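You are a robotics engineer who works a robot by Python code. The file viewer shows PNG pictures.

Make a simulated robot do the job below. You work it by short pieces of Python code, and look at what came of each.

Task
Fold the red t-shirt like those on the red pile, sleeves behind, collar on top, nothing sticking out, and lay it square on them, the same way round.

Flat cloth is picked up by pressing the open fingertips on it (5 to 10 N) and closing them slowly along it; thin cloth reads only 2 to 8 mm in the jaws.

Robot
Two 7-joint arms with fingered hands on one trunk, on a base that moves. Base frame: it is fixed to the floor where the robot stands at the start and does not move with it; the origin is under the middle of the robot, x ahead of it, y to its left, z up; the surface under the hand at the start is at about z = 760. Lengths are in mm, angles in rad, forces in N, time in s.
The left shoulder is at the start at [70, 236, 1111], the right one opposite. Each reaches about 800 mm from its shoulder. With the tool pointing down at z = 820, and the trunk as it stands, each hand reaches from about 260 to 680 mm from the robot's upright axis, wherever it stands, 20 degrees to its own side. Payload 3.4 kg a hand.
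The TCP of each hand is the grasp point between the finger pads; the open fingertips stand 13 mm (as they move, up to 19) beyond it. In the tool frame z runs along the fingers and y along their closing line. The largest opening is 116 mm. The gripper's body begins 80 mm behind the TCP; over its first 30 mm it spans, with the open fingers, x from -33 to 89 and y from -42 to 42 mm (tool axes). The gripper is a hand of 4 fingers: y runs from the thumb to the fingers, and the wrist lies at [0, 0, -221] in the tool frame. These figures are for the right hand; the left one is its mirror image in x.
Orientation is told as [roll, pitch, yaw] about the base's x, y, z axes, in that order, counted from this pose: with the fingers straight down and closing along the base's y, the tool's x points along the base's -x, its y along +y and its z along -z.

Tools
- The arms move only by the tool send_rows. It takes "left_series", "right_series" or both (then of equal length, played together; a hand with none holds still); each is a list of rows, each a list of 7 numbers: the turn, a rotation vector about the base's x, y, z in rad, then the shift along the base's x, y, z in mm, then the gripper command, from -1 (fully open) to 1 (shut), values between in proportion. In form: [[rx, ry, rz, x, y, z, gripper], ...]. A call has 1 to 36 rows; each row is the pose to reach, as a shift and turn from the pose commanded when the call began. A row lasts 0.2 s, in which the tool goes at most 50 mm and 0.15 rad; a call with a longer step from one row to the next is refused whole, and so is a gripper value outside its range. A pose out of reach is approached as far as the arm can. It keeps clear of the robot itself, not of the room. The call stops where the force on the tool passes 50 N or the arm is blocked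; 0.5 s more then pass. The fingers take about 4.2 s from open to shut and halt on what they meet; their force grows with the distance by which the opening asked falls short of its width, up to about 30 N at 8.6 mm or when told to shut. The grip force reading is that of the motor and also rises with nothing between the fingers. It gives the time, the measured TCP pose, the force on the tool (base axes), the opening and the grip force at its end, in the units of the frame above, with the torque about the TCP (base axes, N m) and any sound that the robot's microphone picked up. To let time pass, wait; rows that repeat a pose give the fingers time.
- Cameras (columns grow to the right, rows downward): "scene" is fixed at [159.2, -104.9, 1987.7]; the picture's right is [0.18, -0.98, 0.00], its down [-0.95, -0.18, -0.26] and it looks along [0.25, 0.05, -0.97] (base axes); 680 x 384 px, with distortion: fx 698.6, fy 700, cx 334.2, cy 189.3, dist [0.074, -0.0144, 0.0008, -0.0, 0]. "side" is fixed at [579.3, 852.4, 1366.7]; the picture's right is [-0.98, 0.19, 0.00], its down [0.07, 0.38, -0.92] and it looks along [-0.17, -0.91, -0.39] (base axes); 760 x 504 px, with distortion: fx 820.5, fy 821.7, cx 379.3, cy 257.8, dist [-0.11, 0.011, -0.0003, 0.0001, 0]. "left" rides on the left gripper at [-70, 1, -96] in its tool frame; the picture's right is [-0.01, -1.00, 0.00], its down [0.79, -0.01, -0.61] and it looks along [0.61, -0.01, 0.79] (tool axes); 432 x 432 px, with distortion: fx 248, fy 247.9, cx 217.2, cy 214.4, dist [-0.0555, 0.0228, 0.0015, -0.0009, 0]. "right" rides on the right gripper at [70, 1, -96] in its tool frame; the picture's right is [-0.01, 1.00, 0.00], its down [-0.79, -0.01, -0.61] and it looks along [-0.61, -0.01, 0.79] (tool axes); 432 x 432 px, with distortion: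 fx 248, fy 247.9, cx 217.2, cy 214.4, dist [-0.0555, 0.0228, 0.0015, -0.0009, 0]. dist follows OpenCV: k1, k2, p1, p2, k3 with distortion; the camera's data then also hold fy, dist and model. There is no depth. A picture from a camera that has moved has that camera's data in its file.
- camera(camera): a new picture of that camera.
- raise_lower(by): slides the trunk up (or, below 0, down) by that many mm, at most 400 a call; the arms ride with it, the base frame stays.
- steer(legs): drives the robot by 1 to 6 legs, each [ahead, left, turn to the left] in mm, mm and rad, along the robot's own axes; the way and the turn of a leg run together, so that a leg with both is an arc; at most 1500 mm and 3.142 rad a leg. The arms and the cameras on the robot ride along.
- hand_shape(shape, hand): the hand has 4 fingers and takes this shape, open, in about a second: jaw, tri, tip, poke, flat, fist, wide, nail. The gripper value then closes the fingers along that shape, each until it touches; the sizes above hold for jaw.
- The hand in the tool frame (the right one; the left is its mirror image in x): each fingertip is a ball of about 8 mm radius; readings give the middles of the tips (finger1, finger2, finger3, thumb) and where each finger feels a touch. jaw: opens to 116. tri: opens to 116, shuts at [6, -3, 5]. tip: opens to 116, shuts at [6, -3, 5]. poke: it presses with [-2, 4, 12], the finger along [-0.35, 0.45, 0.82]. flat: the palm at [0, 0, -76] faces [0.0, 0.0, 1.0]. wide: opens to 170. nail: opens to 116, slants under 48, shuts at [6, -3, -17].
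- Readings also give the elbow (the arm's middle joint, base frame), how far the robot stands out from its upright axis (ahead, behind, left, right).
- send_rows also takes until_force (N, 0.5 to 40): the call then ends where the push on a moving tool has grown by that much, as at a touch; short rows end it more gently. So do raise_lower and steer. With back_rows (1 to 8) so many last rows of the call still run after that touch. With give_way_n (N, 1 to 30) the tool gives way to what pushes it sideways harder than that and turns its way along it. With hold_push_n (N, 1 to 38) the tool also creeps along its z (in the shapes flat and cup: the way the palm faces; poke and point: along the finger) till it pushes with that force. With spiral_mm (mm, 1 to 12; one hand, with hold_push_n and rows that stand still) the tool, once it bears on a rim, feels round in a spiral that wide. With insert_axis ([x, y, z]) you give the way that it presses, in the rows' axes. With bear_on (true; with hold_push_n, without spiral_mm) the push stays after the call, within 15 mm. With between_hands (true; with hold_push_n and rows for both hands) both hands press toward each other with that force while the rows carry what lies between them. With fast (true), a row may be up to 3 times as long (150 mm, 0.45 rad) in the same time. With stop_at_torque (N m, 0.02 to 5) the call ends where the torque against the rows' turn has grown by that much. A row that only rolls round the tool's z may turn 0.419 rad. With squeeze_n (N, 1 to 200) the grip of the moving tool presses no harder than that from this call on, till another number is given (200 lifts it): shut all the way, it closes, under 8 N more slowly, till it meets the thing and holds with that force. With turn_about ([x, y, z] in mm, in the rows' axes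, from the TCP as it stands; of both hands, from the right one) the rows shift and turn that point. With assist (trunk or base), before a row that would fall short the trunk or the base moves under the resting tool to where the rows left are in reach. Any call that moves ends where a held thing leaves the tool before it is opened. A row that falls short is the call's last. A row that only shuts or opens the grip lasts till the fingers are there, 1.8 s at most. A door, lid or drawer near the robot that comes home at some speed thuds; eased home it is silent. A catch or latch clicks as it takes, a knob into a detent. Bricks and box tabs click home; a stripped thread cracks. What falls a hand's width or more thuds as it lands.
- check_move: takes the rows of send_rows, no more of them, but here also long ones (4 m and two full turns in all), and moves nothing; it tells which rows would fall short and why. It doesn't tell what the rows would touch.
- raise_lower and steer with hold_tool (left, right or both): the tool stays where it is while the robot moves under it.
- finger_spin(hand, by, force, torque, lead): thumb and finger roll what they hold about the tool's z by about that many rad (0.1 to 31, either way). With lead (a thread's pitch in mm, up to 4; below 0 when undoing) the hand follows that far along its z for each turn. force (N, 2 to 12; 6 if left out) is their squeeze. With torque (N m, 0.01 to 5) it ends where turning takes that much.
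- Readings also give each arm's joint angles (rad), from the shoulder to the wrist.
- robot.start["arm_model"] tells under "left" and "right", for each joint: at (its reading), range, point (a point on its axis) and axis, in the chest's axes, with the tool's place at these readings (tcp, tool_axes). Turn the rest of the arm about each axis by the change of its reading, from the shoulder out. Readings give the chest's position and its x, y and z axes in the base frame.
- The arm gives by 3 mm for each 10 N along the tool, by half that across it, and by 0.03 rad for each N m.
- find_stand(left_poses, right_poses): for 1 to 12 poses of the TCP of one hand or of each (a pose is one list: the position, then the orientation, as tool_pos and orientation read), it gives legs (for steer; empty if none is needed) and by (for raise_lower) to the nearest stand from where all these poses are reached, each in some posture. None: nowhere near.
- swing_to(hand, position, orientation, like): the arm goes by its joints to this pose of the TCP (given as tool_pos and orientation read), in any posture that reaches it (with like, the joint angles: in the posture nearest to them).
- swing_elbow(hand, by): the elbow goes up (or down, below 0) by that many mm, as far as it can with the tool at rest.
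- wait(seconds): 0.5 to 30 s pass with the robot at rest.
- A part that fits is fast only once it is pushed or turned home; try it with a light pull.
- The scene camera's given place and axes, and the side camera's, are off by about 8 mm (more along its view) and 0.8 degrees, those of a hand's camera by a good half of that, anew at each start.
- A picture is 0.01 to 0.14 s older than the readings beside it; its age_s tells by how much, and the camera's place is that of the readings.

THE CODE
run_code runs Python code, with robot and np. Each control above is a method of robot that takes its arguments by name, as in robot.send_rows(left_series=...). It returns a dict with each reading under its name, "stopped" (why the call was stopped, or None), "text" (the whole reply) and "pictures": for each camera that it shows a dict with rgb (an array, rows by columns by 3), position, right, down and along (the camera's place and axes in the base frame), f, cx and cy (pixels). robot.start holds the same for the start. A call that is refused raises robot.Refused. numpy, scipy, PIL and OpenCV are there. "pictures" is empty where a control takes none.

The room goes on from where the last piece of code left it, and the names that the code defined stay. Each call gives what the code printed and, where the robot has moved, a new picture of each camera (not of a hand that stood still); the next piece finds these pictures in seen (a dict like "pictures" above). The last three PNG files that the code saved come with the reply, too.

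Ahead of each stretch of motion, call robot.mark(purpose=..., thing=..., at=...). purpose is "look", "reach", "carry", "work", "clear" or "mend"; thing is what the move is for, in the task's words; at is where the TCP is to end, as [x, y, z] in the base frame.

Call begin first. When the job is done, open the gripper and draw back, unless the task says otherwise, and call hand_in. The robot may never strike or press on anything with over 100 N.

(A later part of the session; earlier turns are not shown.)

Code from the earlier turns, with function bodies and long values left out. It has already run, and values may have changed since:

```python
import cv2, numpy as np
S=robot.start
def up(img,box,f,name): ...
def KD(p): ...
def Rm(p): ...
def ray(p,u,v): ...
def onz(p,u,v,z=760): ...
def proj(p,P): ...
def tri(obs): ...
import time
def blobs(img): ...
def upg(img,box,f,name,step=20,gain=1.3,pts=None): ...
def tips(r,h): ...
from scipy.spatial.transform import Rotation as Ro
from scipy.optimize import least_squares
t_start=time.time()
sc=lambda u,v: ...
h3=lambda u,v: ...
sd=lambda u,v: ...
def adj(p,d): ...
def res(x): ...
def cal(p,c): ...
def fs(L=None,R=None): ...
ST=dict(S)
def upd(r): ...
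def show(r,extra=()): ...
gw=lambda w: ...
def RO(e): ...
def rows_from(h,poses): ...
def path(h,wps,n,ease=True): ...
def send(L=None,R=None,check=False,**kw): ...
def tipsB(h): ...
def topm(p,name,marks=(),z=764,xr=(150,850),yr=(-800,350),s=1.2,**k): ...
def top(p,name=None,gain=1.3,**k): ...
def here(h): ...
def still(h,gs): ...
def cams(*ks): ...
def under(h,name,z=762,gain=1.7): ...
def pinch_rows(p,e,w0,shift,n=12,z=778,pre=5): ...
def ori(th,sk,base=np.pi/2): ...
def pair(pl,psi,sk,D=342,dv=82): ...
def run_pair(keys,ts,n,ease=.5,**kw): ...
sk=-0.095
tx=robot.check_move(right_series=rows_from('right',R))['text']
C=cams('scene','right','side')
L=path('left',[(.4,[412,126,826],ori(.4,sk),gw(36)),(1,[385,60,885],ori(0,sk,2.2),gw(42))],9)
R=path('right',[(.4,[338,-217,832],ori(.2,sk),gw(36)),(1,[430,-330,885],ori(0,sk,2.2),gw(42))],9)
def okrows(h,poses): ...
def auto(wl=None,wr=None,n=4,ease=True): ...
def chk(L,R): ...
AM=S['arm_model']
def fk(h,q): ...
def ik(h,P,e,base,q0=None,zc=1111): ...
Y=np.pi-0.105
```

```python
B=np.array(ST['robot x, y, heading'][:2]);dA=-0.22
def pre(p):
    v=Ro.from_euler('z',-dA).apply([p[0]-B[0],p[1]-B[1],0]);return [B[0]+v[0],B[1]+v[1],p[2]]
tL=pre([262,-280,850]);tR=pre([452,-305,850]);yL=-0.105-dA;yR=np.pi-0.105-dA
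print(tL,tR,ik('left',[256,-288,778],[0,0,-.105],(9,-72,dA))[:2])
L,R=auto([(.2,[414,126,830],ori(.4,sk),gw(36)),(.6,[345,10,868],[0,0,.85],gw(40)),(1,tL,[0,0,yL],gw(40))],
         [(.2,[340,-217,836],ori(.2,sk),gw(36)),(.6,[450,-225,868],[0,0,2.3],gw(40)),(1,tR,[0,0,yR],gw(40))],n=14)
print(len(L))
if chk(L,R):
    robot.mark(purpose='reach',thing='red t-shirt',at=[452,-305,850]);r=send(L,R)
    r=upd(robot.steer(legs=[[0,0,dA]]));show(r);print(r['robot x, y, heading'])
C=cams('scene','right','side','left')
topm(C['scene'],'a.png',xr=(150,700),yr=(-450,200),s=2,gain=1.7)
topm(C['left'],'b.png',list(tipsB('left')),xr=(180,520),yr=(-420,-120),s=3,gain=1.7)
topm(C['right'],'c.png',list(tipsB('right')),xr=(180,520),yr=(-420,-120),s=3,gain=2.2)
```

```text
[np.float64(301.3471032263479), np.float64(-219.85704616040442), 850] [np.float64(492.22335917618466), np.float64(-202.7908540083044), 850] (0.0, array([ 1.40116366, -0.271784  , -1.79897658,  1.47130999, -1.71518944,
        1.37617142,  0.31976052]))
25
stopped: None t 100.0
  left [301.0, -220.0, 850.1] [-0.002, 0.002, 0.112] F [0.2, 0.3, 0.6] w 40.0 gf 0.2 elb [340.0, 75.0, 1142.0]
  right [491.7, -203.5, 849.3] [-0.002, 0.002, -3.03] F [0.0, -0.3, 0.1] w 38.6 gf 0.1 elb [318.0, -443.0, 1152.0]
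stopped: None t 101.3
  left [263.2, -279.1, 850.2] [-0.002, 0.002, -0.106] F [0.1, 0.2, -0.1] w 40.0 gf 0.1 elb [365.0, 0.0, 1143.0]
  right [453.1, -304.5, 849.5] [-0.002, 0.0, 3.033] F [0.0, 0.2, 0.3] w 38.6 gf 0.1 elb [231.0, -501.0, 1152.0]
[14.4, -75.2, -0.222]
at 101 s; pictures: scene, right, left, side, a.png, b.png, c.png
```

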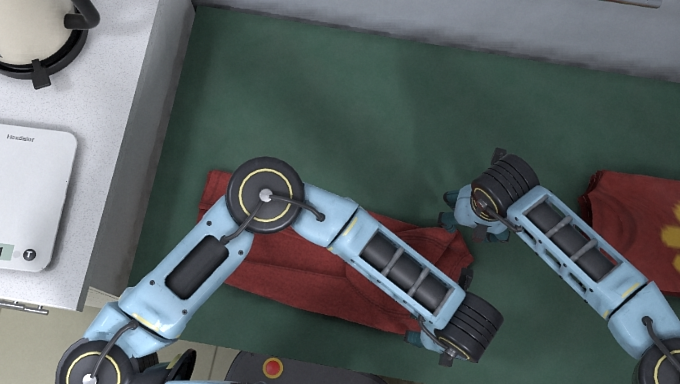

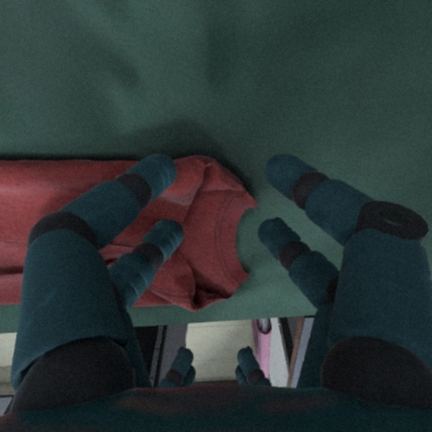

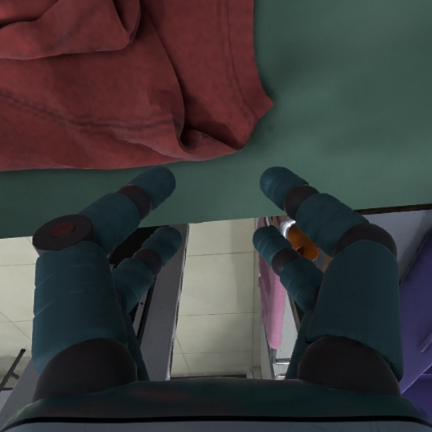

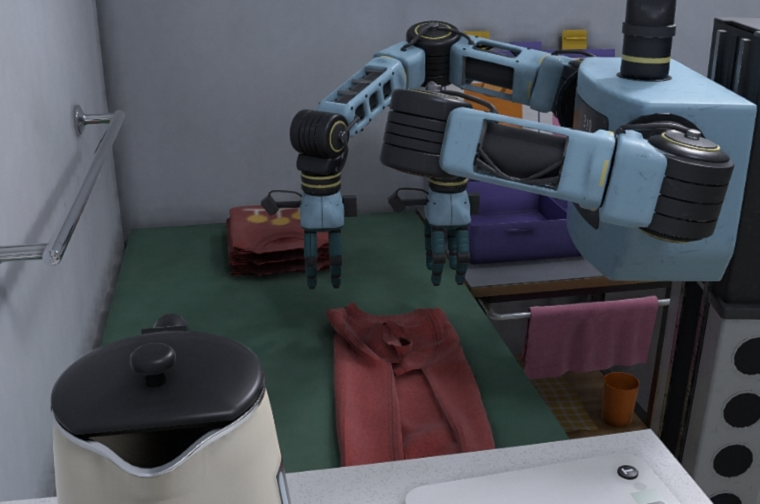

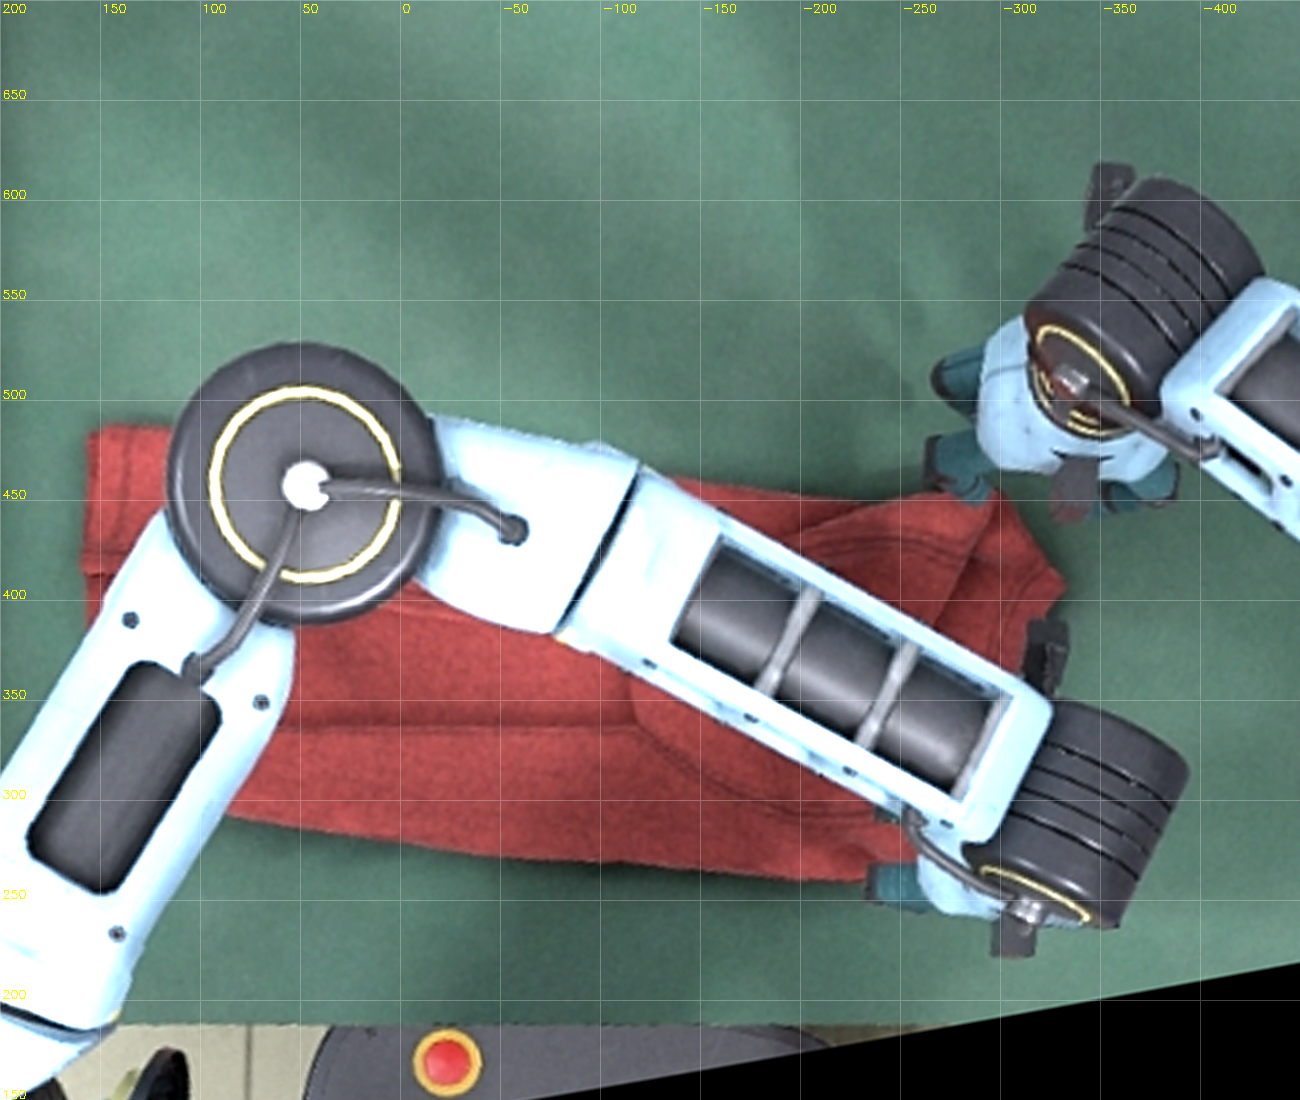

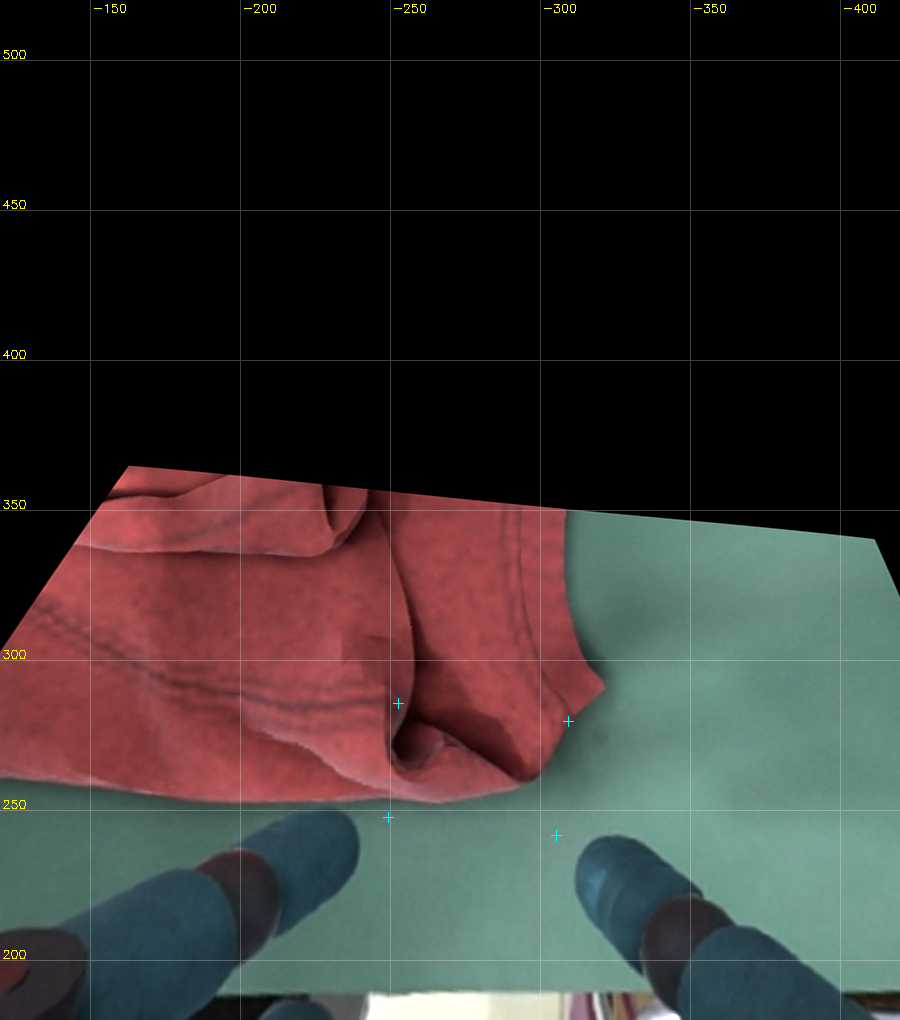

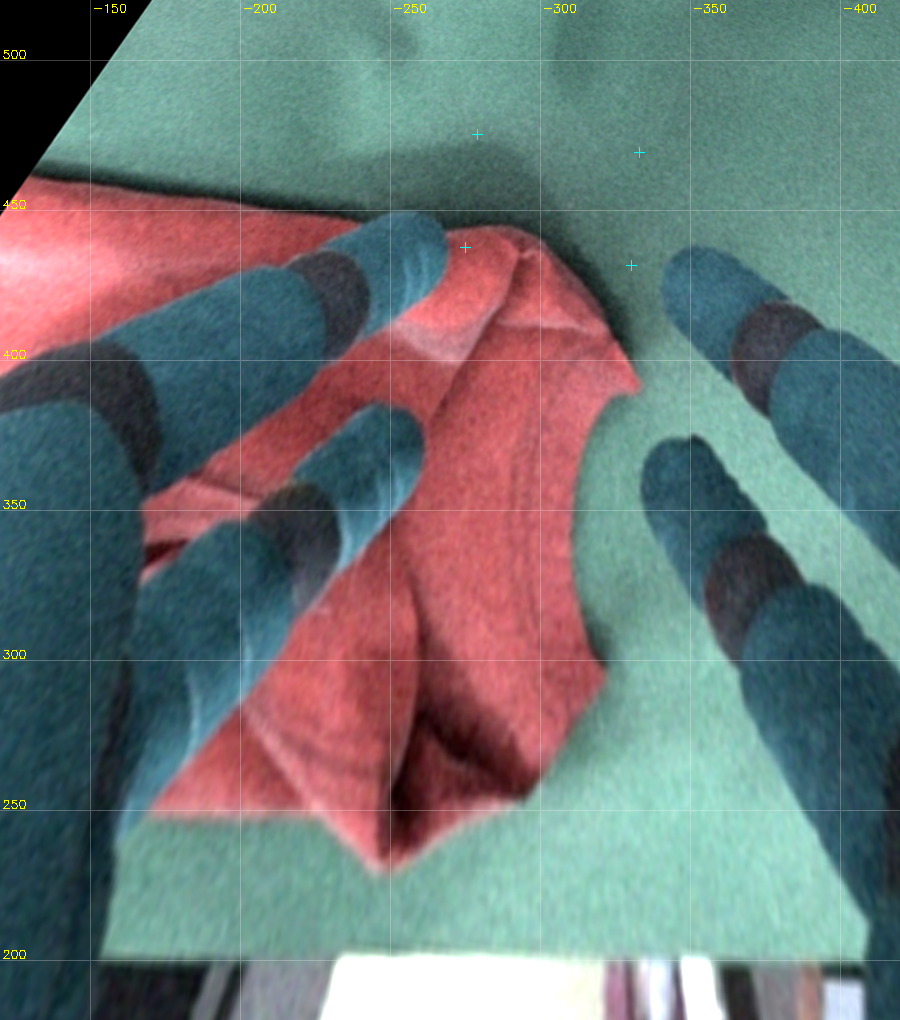

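```python
pL=np.array([261.,-278.]);pR=np.array([443.,-303.]);eL=[0,0,-.105];eR=[0,0,np.pi-.105]
aa=np.array([np.sin(.105),np.cos(.105)])
L,R=auto([(.45,[*pL,822],eL,gw(60)),(1,[*pL,781],eL,gw(60))],[(.45,[*pR,822],eR,gw(52)),(1,[*pR,781],eR,gw(52))],n=8)
if chk(L,R):
    robot.mark(purpose='reach',thing='red t-shirt',at=[443,-303,775]);r=send(L,R)
under('left','a.png');under('right','b.png',gain=2.2)
```

```text
stopped: None t 103.5
  left [260.0, -278.8, 781.4] [-0.002, 0.002, -0.108] F [-0.3, 0.7, 0.6] w 59.1 gf 0.3 elb [361.0, -10.0, 1109.0]
  right [442.4, -303.4, 781.3] [-0.002, 0.002, 3.033] F [0.0, 0.4, 1.1] w 51.2 gf 0.1 elb [237.0, -498.0, 1121.0]
at 104 s; pictures: scene, right, left, side, a.png, b.png
```

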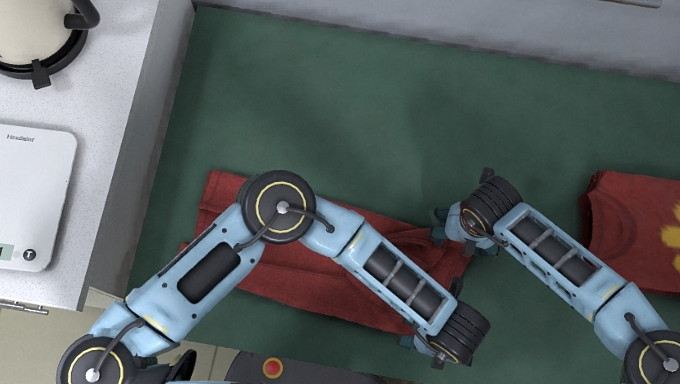

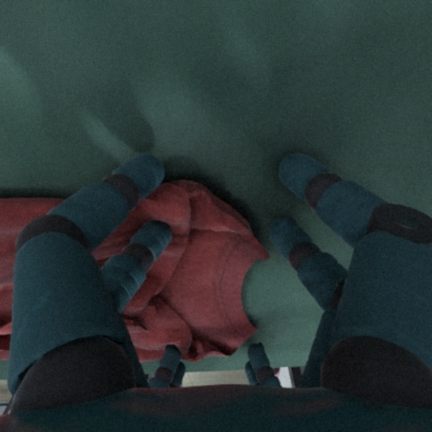

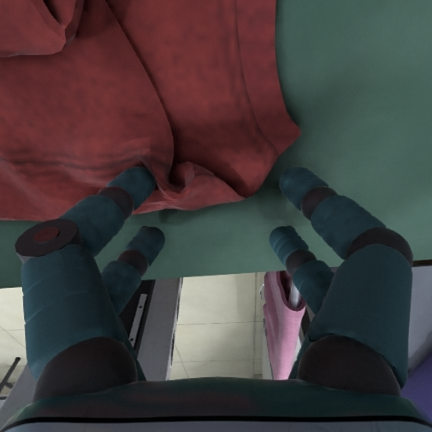

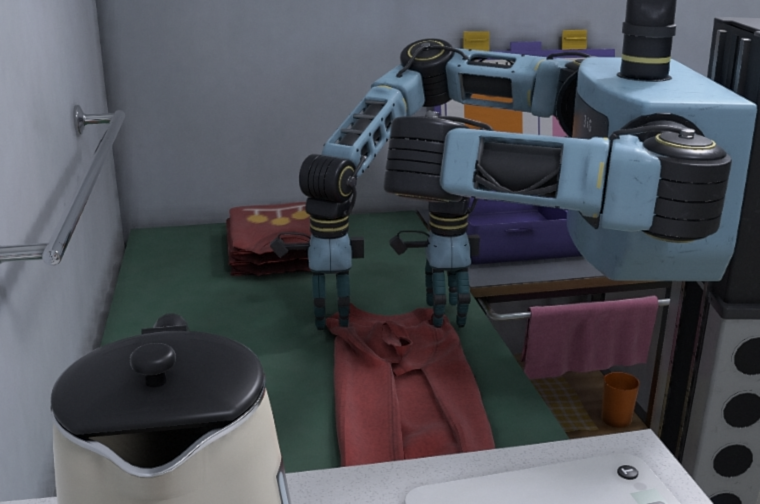

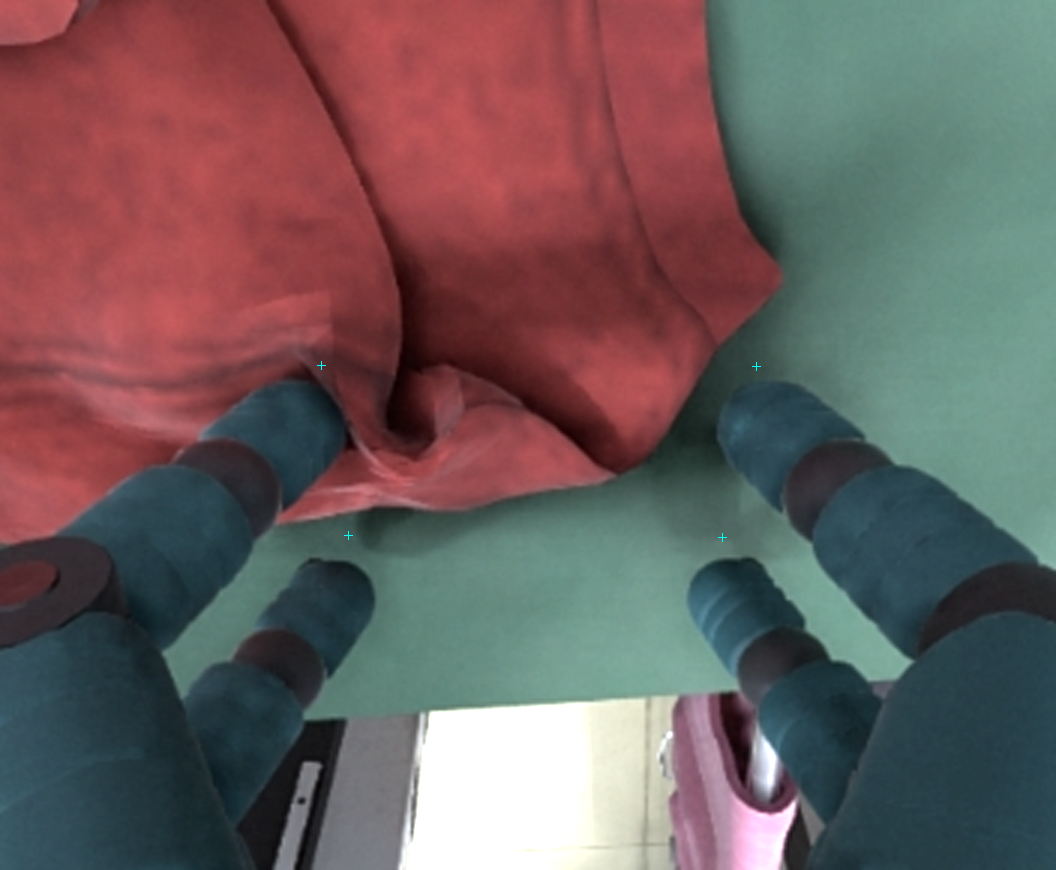

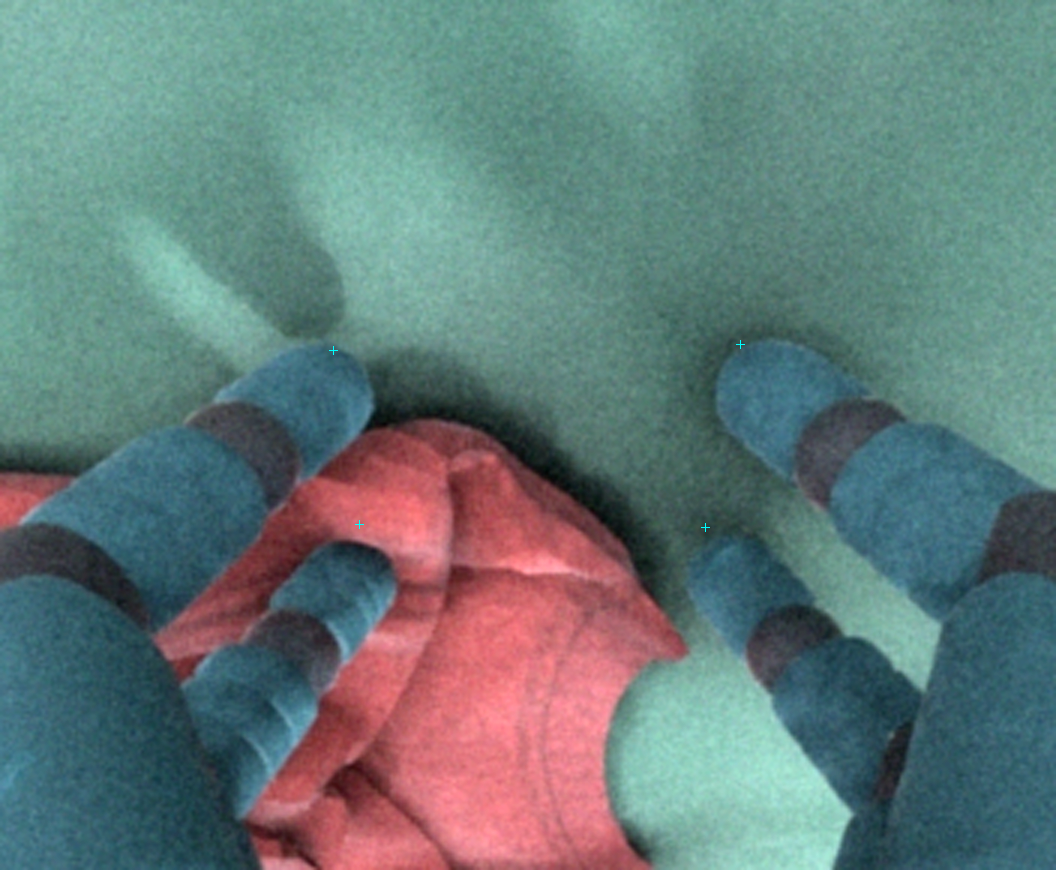

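```python
r=send(pinch_rows(ST['left_tool_pos'],eL,60,3*aa,n=14,z=ST['left_tool_pos'][2],pre=6),pinch_rows(ST['right_tool_pos'],eR,52,13*aa,n=14,z=ST['right_tool_pos'][2],pre=6),hold_push_n=6)
print(r['left_fingertips'],r['right_fingertips'])
c=cams('left','right')
upg(c['left']['rgb'],(100,60,340,280),4,'a.png',gain=1.8);upg(c['right']['rgb'],(100,120,340,340),4,'b.png',gain=2.2)
print(time.time()-t_start)
```

```text
stopped: None t 110.4
  left [260.8, -276.2, 773.7] [0.002, -0.009, -0.107] F [-0.2, -0.4, 4.6] w 11.8 gf 30.3 elb [360.0, -10.0, 1107.0]
  right [444.2, -291.1, 774.7] [0.002, 0.0, 3.042] F [0.4, -1.0, 5.1] w 0.0 gf 30.3 elb [245.0, -489.0, 1116.0]
[[-19.7, 7.3, 0.8], [19.6, 4.6, 2.4], [18.7, -5.4, 1.6], [-17.8, -11.1, 2.9]] [[18.7, 5.1, 6.0], [-19.0, 10.2, 3.3], [-18.8, -6.3, 1.5], [19.3, -3.4, 5.0]]
2890.7384853363037
at 110 s; pictures: scene, right, left, side, a.png, b.png
```

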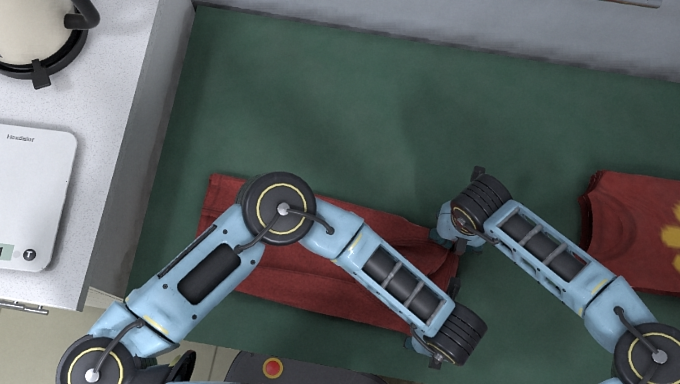

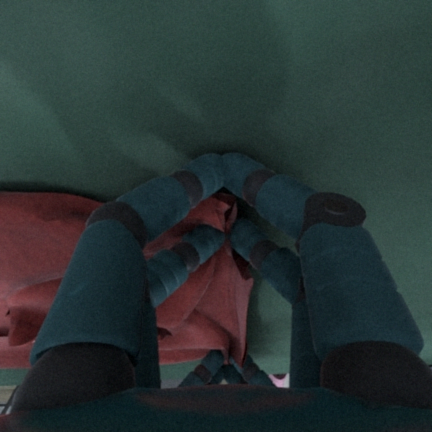

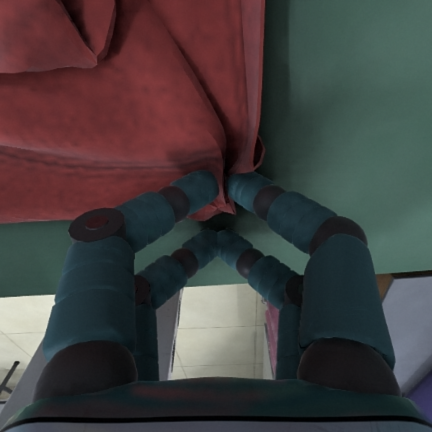

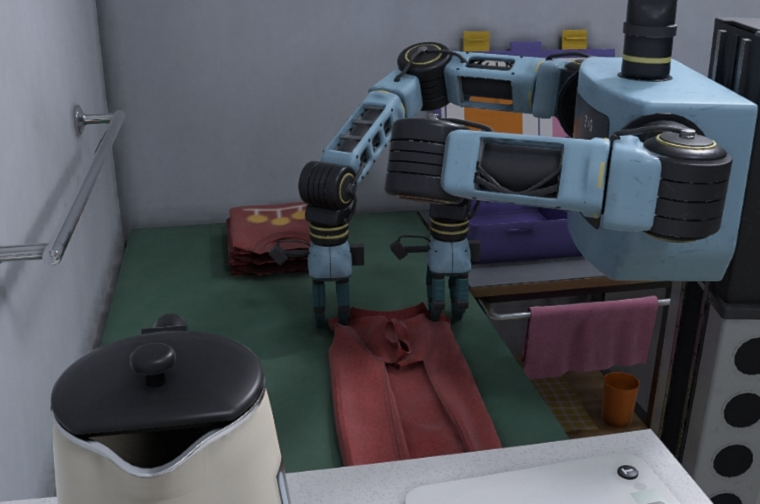

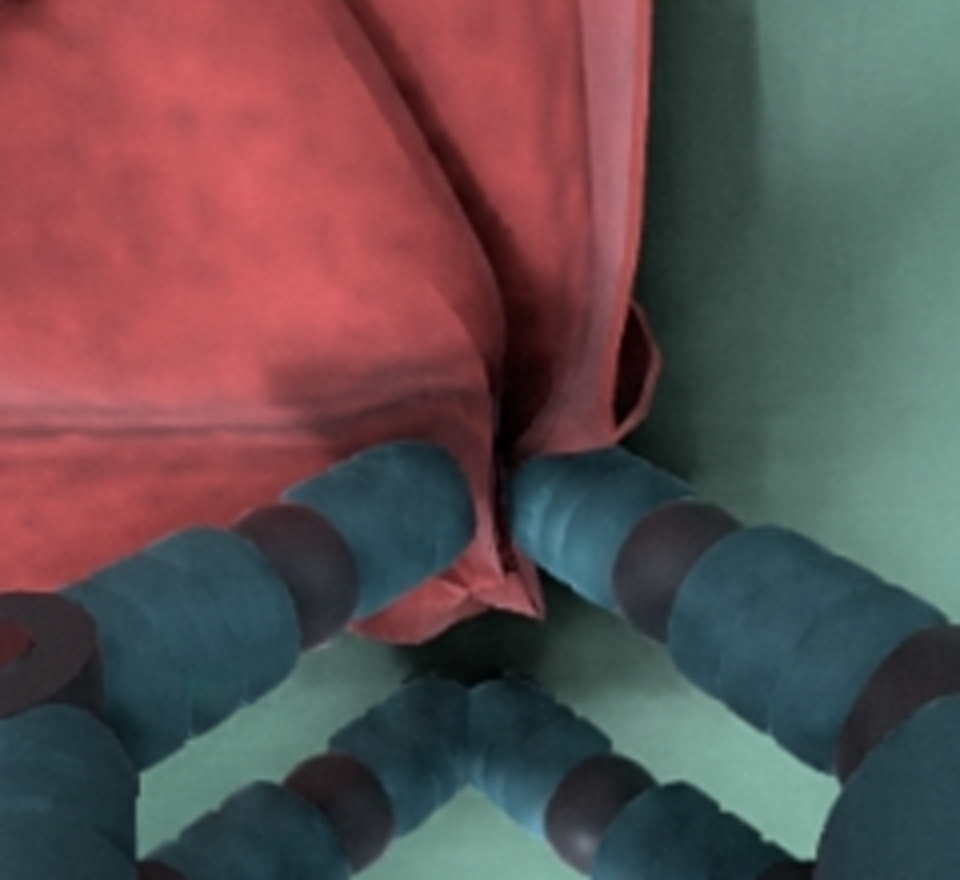

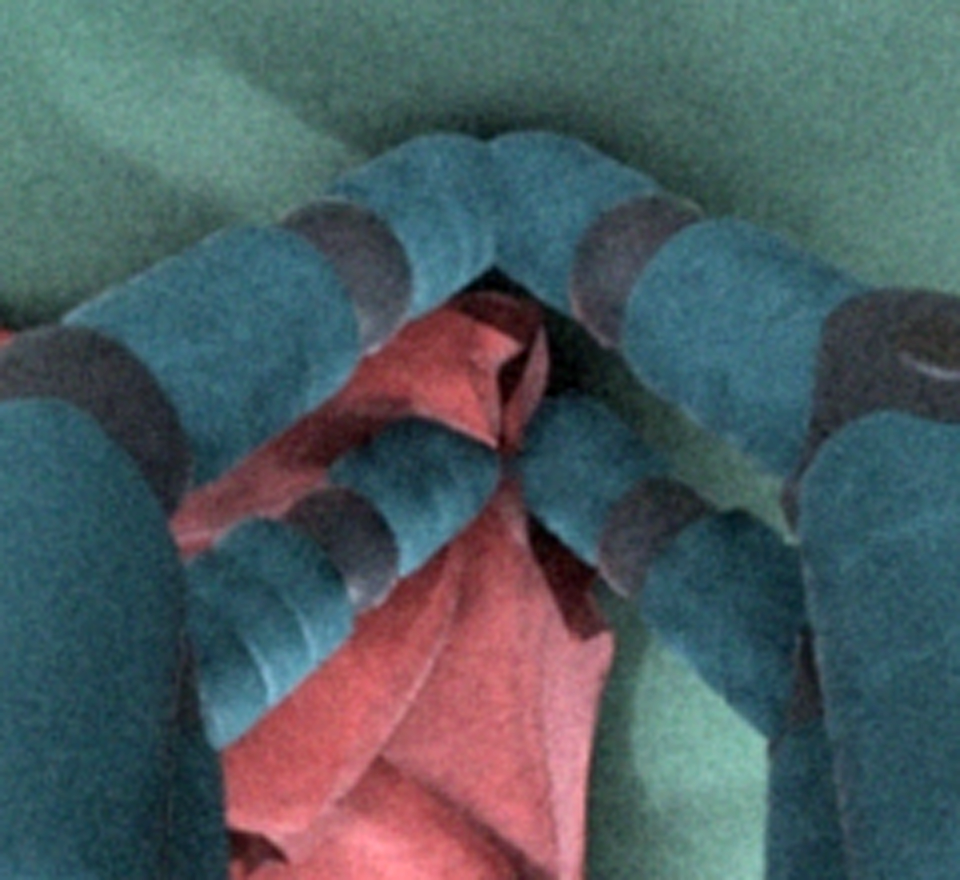

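```python
l0=np.array(ST['left_tool_pos']);r0=np.array(ST['right_tool_pos']);a3=np.r_[aa,0]
def at(p0,ds,z,db=0): return [p0[0]+ds*aa[0]+db*aa[1],p0[1]+ds*aa[1]-db*aa[0],z]
L,R=auto([(.15,at(l0,8,805),eL,1),(.6,at(l0,115,892,-1),eL,1),(1,at(l0,222,962,-2),eL,1)],
         [(.15,at(r0,6,805),eR,1),(.6,at(r0,112,892,1),eR,1),(1,at(r0,218,962,2),eR,1)],n=14)
if chk(L,R):
    robot.mark(purpose='work',thing='red t-shirt',at=at(r0,218,962));r=send(L,R)
c=cams('left','right','side')
upg(c['side']['rgb'],(260,130,560,480),3,'a.png',gain=1.8)
```

```text
stopped: None t 114.7
  left [282.4, -54.4, 959.8] [-0.003, 0.005, -0.1] F [0.5, 0.3, -1.0] w 11.8 gf 29.8 elb [373.0, 236.0, 1197.0]
  right [468.6, -74.2, 960.4] [0.004, 0.002, 3.04] F [-0.3, 0.3, -0.3] w 0.0 gf 29.7 elb [292.0, -324.0, 1186.0]
at 115 s; pictures: scene, right, left, side, a.png
```

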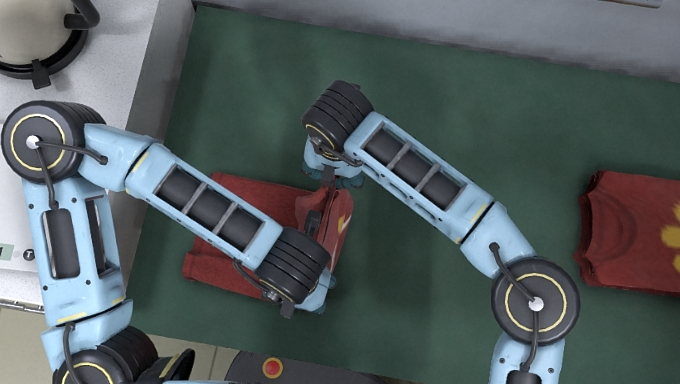

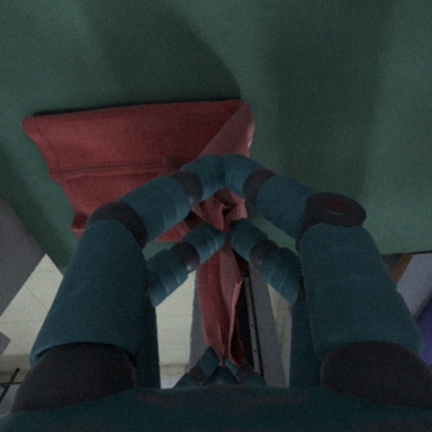

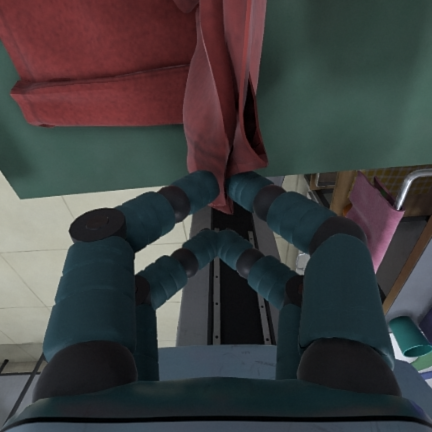

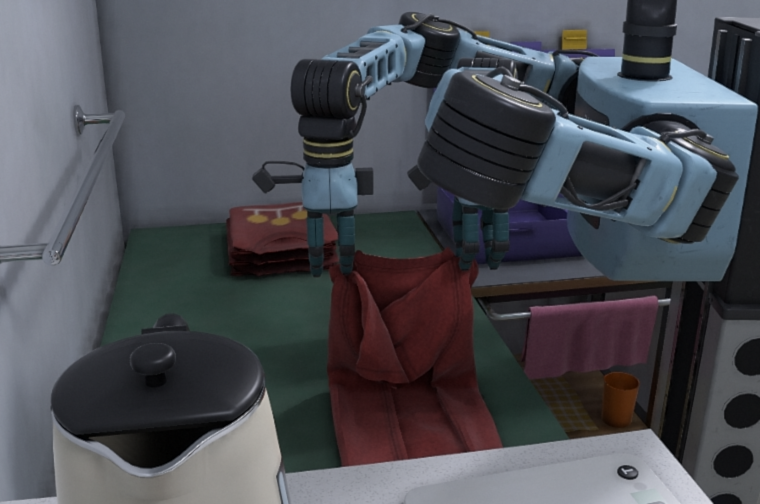

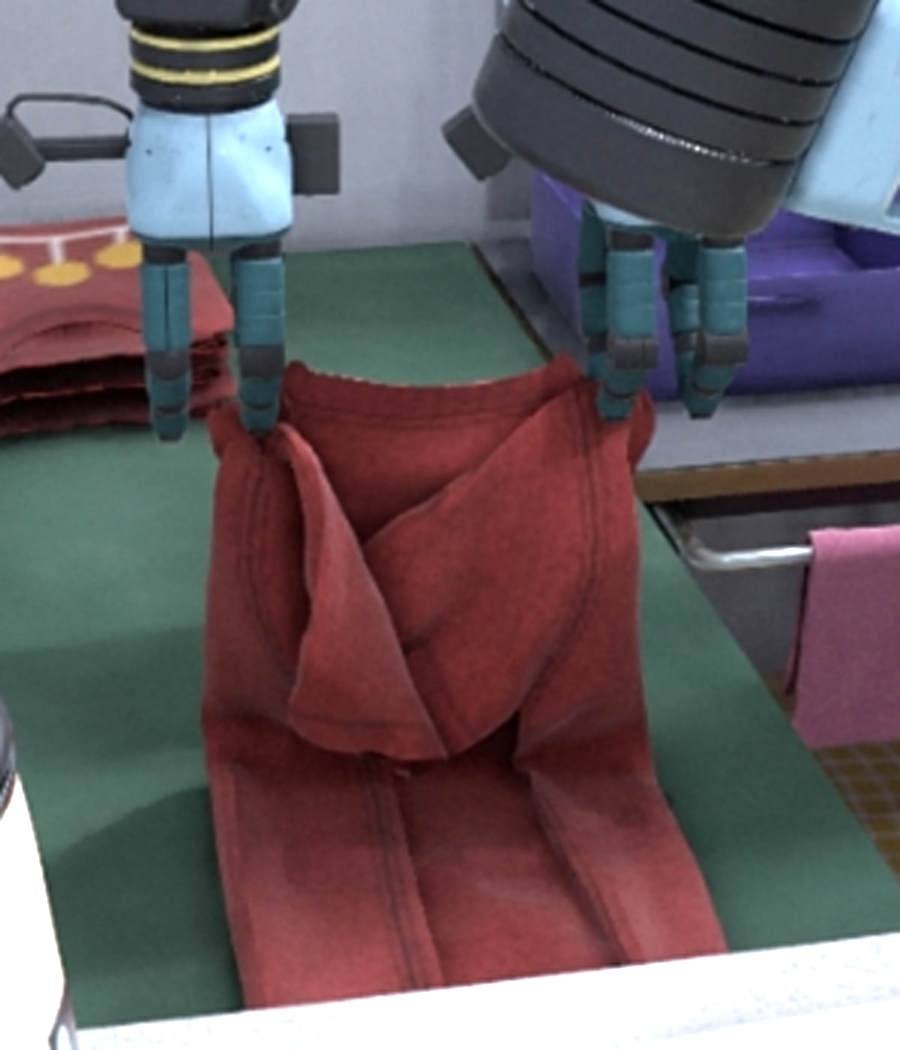

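```python
robot.mark(purpose='work',thing='red t-shirt',at=list(ST['right_tool_pos']))
r=upd(robot.steer(legs=[[0,0,0.34]],hold_tool='both'));show(r);print(r['robot x, y, heading'])
C=cams('scene','right','left')
topm(C['scene'],'a.png',xr=(200,600),yr=(-200,250),s=2,gain=1.7)
topm(C['right'],'b.png',xr=(200,600),yr=(-200,250),s=2,gain=2.2)
topm(C['left'],'c.png',xr=(200,600),yr=(-200,250),s=2,gain=1.7)
```

```text
stopped: None t 118.4
  left [281.9, -53.5, 959.7] [0.0, 0.009, -0.094] F [0.2, 0.6, -0.3] w 11.8 gf 30.0 elb [296.0, 250.0, 1201.0]
  right [468.3, -72.1, 959.6] [-0.002, 0.0, 3.046] F [-0.2, 0.5, 0.1] w 0.0 gf 29.7 elb [364.0, -360.0, 1197.0]
[9.6, -72.8, 0.126]
at 118 s; pictures: scene, side, a.png, b.png, c.png
```

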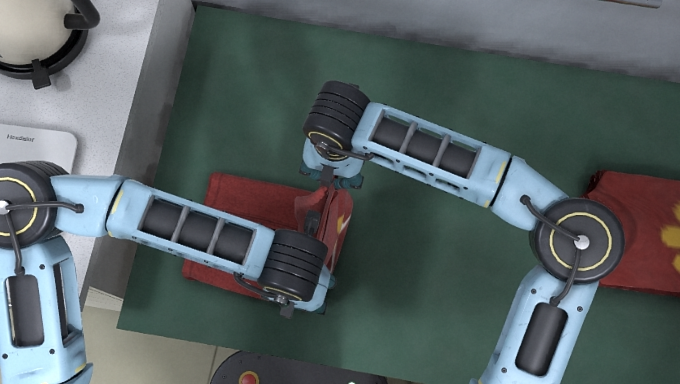

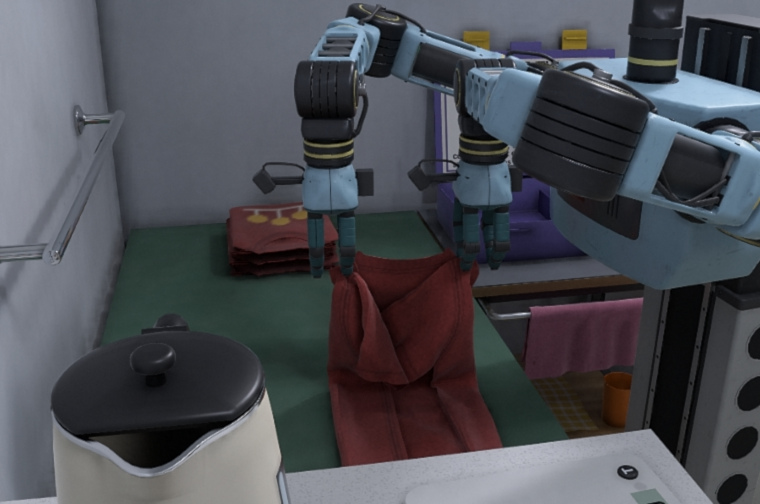

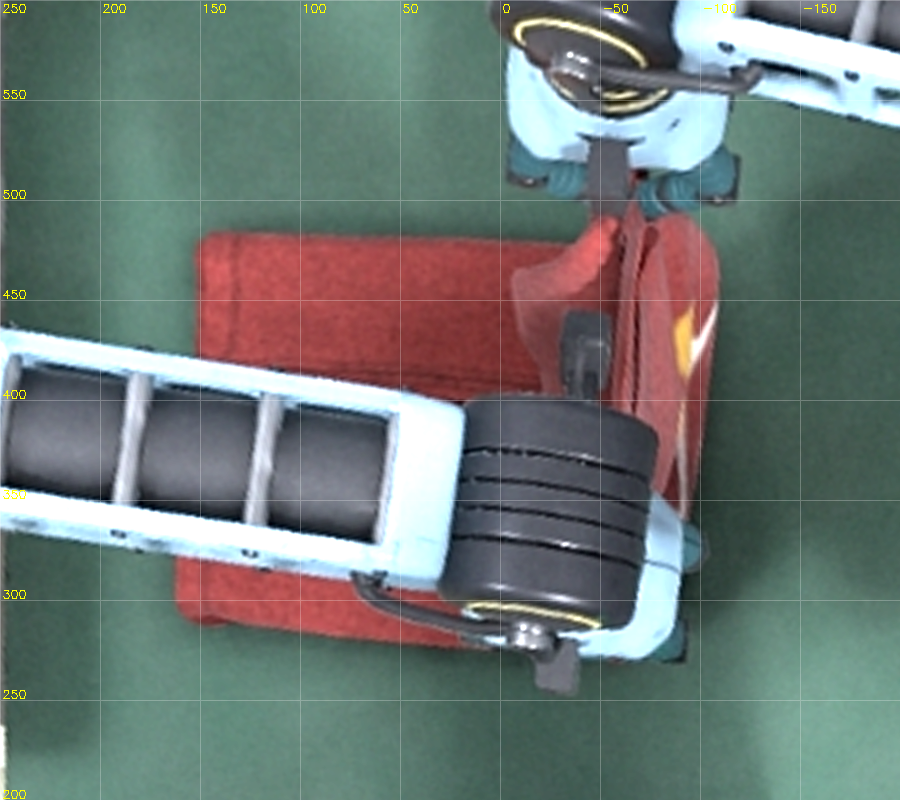

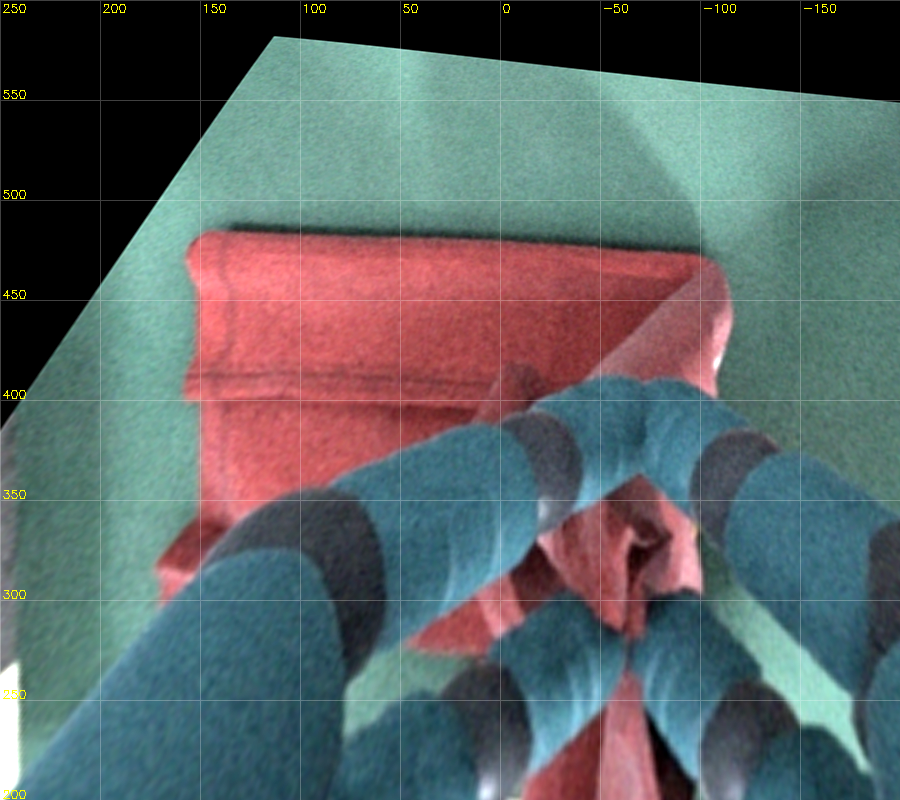

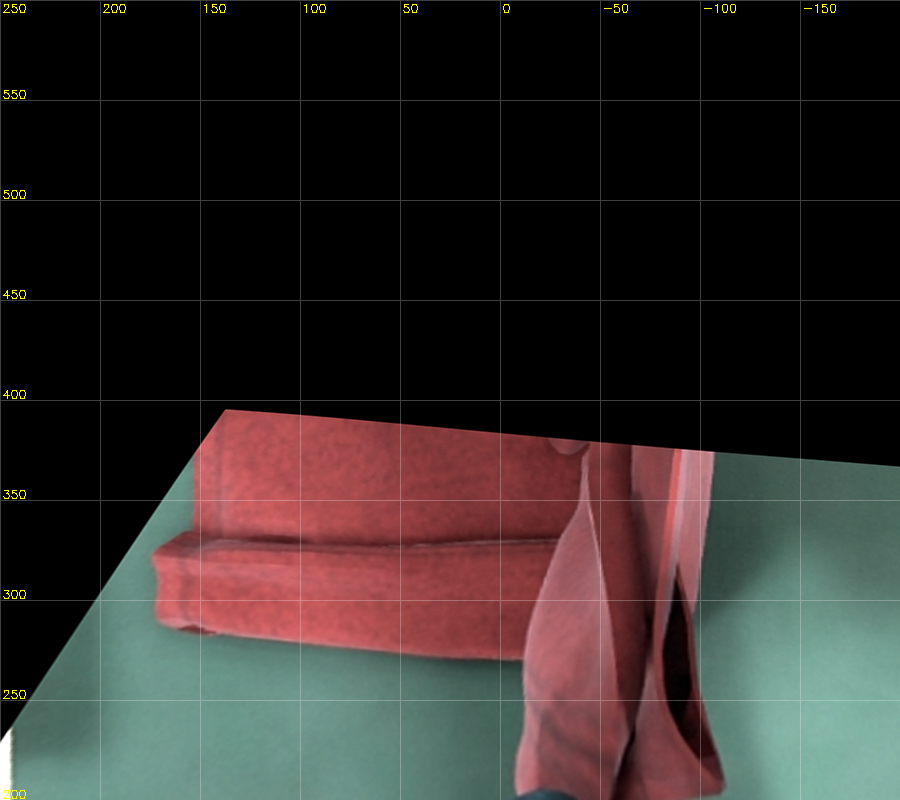

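```python
def tl(th,yaw): return Ro.from_euler('z',yaw if abs(yaw)<1 else yaw-np.pi)*Ro.from_euler('x',-th)*Ro.from_euler('z',0 if abs(yaw)<1 else np.pi)
wl=[(.4,[286,28,905],tl(.15,-.075),1),(.8,[291,104,832],tl(.25,-.06),1),(1,[293,134,798],tl(.3,-.055),1)]
for th in(.2,.1,0,-.1):
    wr=[(.4,[473,14,905],tl(th/2,np.pi-.075),1),(.8,[478,94,832],tl(th,np.pi-.06),1),(1,[480,124,798],tl(th,np.pi-.055),1)]
    L,R=auto(wl,wr,n=15)
    if chk(L,R):
        print('tilt',th);robot.mark(purpose='work',thing='red t-shirt',at=[480,124,798]);r=send(L,R);break
C=cams('scene','right','left','side')
topm(C['scene'],'a.png',xr=(200,600),yr=(-200,250),s=2,gain=1.7,z=775)
upg(C['side']['rgb'],(280,260,540,480),4,'b.png',gain=1.8)
print(time.time()-t_start)
```

```text
right hand would fall short: row 11, 12, 13, 14, 15 (row 11: joint 2 at its end (1 is at the shoulder); short by 8.0 mm and 0.0 rad; no clear posture reaches the last pose from here; it does with the base 71.0 mm ahead and 71.0 to the left; it does with the tool turned by [0.524, -0.035, 0.0] rad about the base axes; with assist the robot looks for a place from which the rows are in reach)
left fingertips at the last pose, as now bent (base frame): [[312.0, 139.0, 796.0], [274.0, 140.0, 795.0], [273.0, 131.0, 799.0], [310.0, 122.0, 799.0]]
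right fingertips at the last pose, as now bent (base frame): [[498.0, 118.0, 793.0], [460.0, 116.0, 796.0], [461.0, 132.0, 795.0], [499.0, 127.0, 793.0]]
right hand would fall short: row 13, 14, 15 (row 13: joint 2 at its end (1 is at the shoulder); short by 11.0 mm and 0.0 rad; no clear posture reaches the last pose from here; it does with the base 100.0 mm ahead and 0.0 to the left; it does with the tool turned by [0.175, -0.192, 0.017] rad about the base axes; with assist the robot looks for a place from which the rows are in reach)
left fingertips at the last pose, as now bent (base frame): [[312.0, 139.0, 796.0], [274.0, 140.0, 795.0], [273.0, 131.0, 799.0], [310.0, 122.0, 799.0]]
right fingertips at the last pose, as now bent (base frame): [[498.0, 118.0, 793.0], [460.0, 116.0, 795.0], [461.0, 132.0, 795.0], [499.0, 128.0, 794.0]]
tilt 0
stopped: None t 122.8
  left [292.8, 134.7, 798.8] [-0.295, -0.002, -0.059] F [-0.7, 0.0, 0.4] w 11.8 gf 29.8 elb [119.0, 433.0, 1094.0]
  right [480.2, 124.7, 798.6] [0.002, 0.003, 3.089] F [-0.5, -0.3, 0.8] w 0.0 gf 29.6 elb [327.0, -138.0, 1067.0]
3191.722318649292
at 123 s; pictures: scene, right, left, side, a.png, b.png
```

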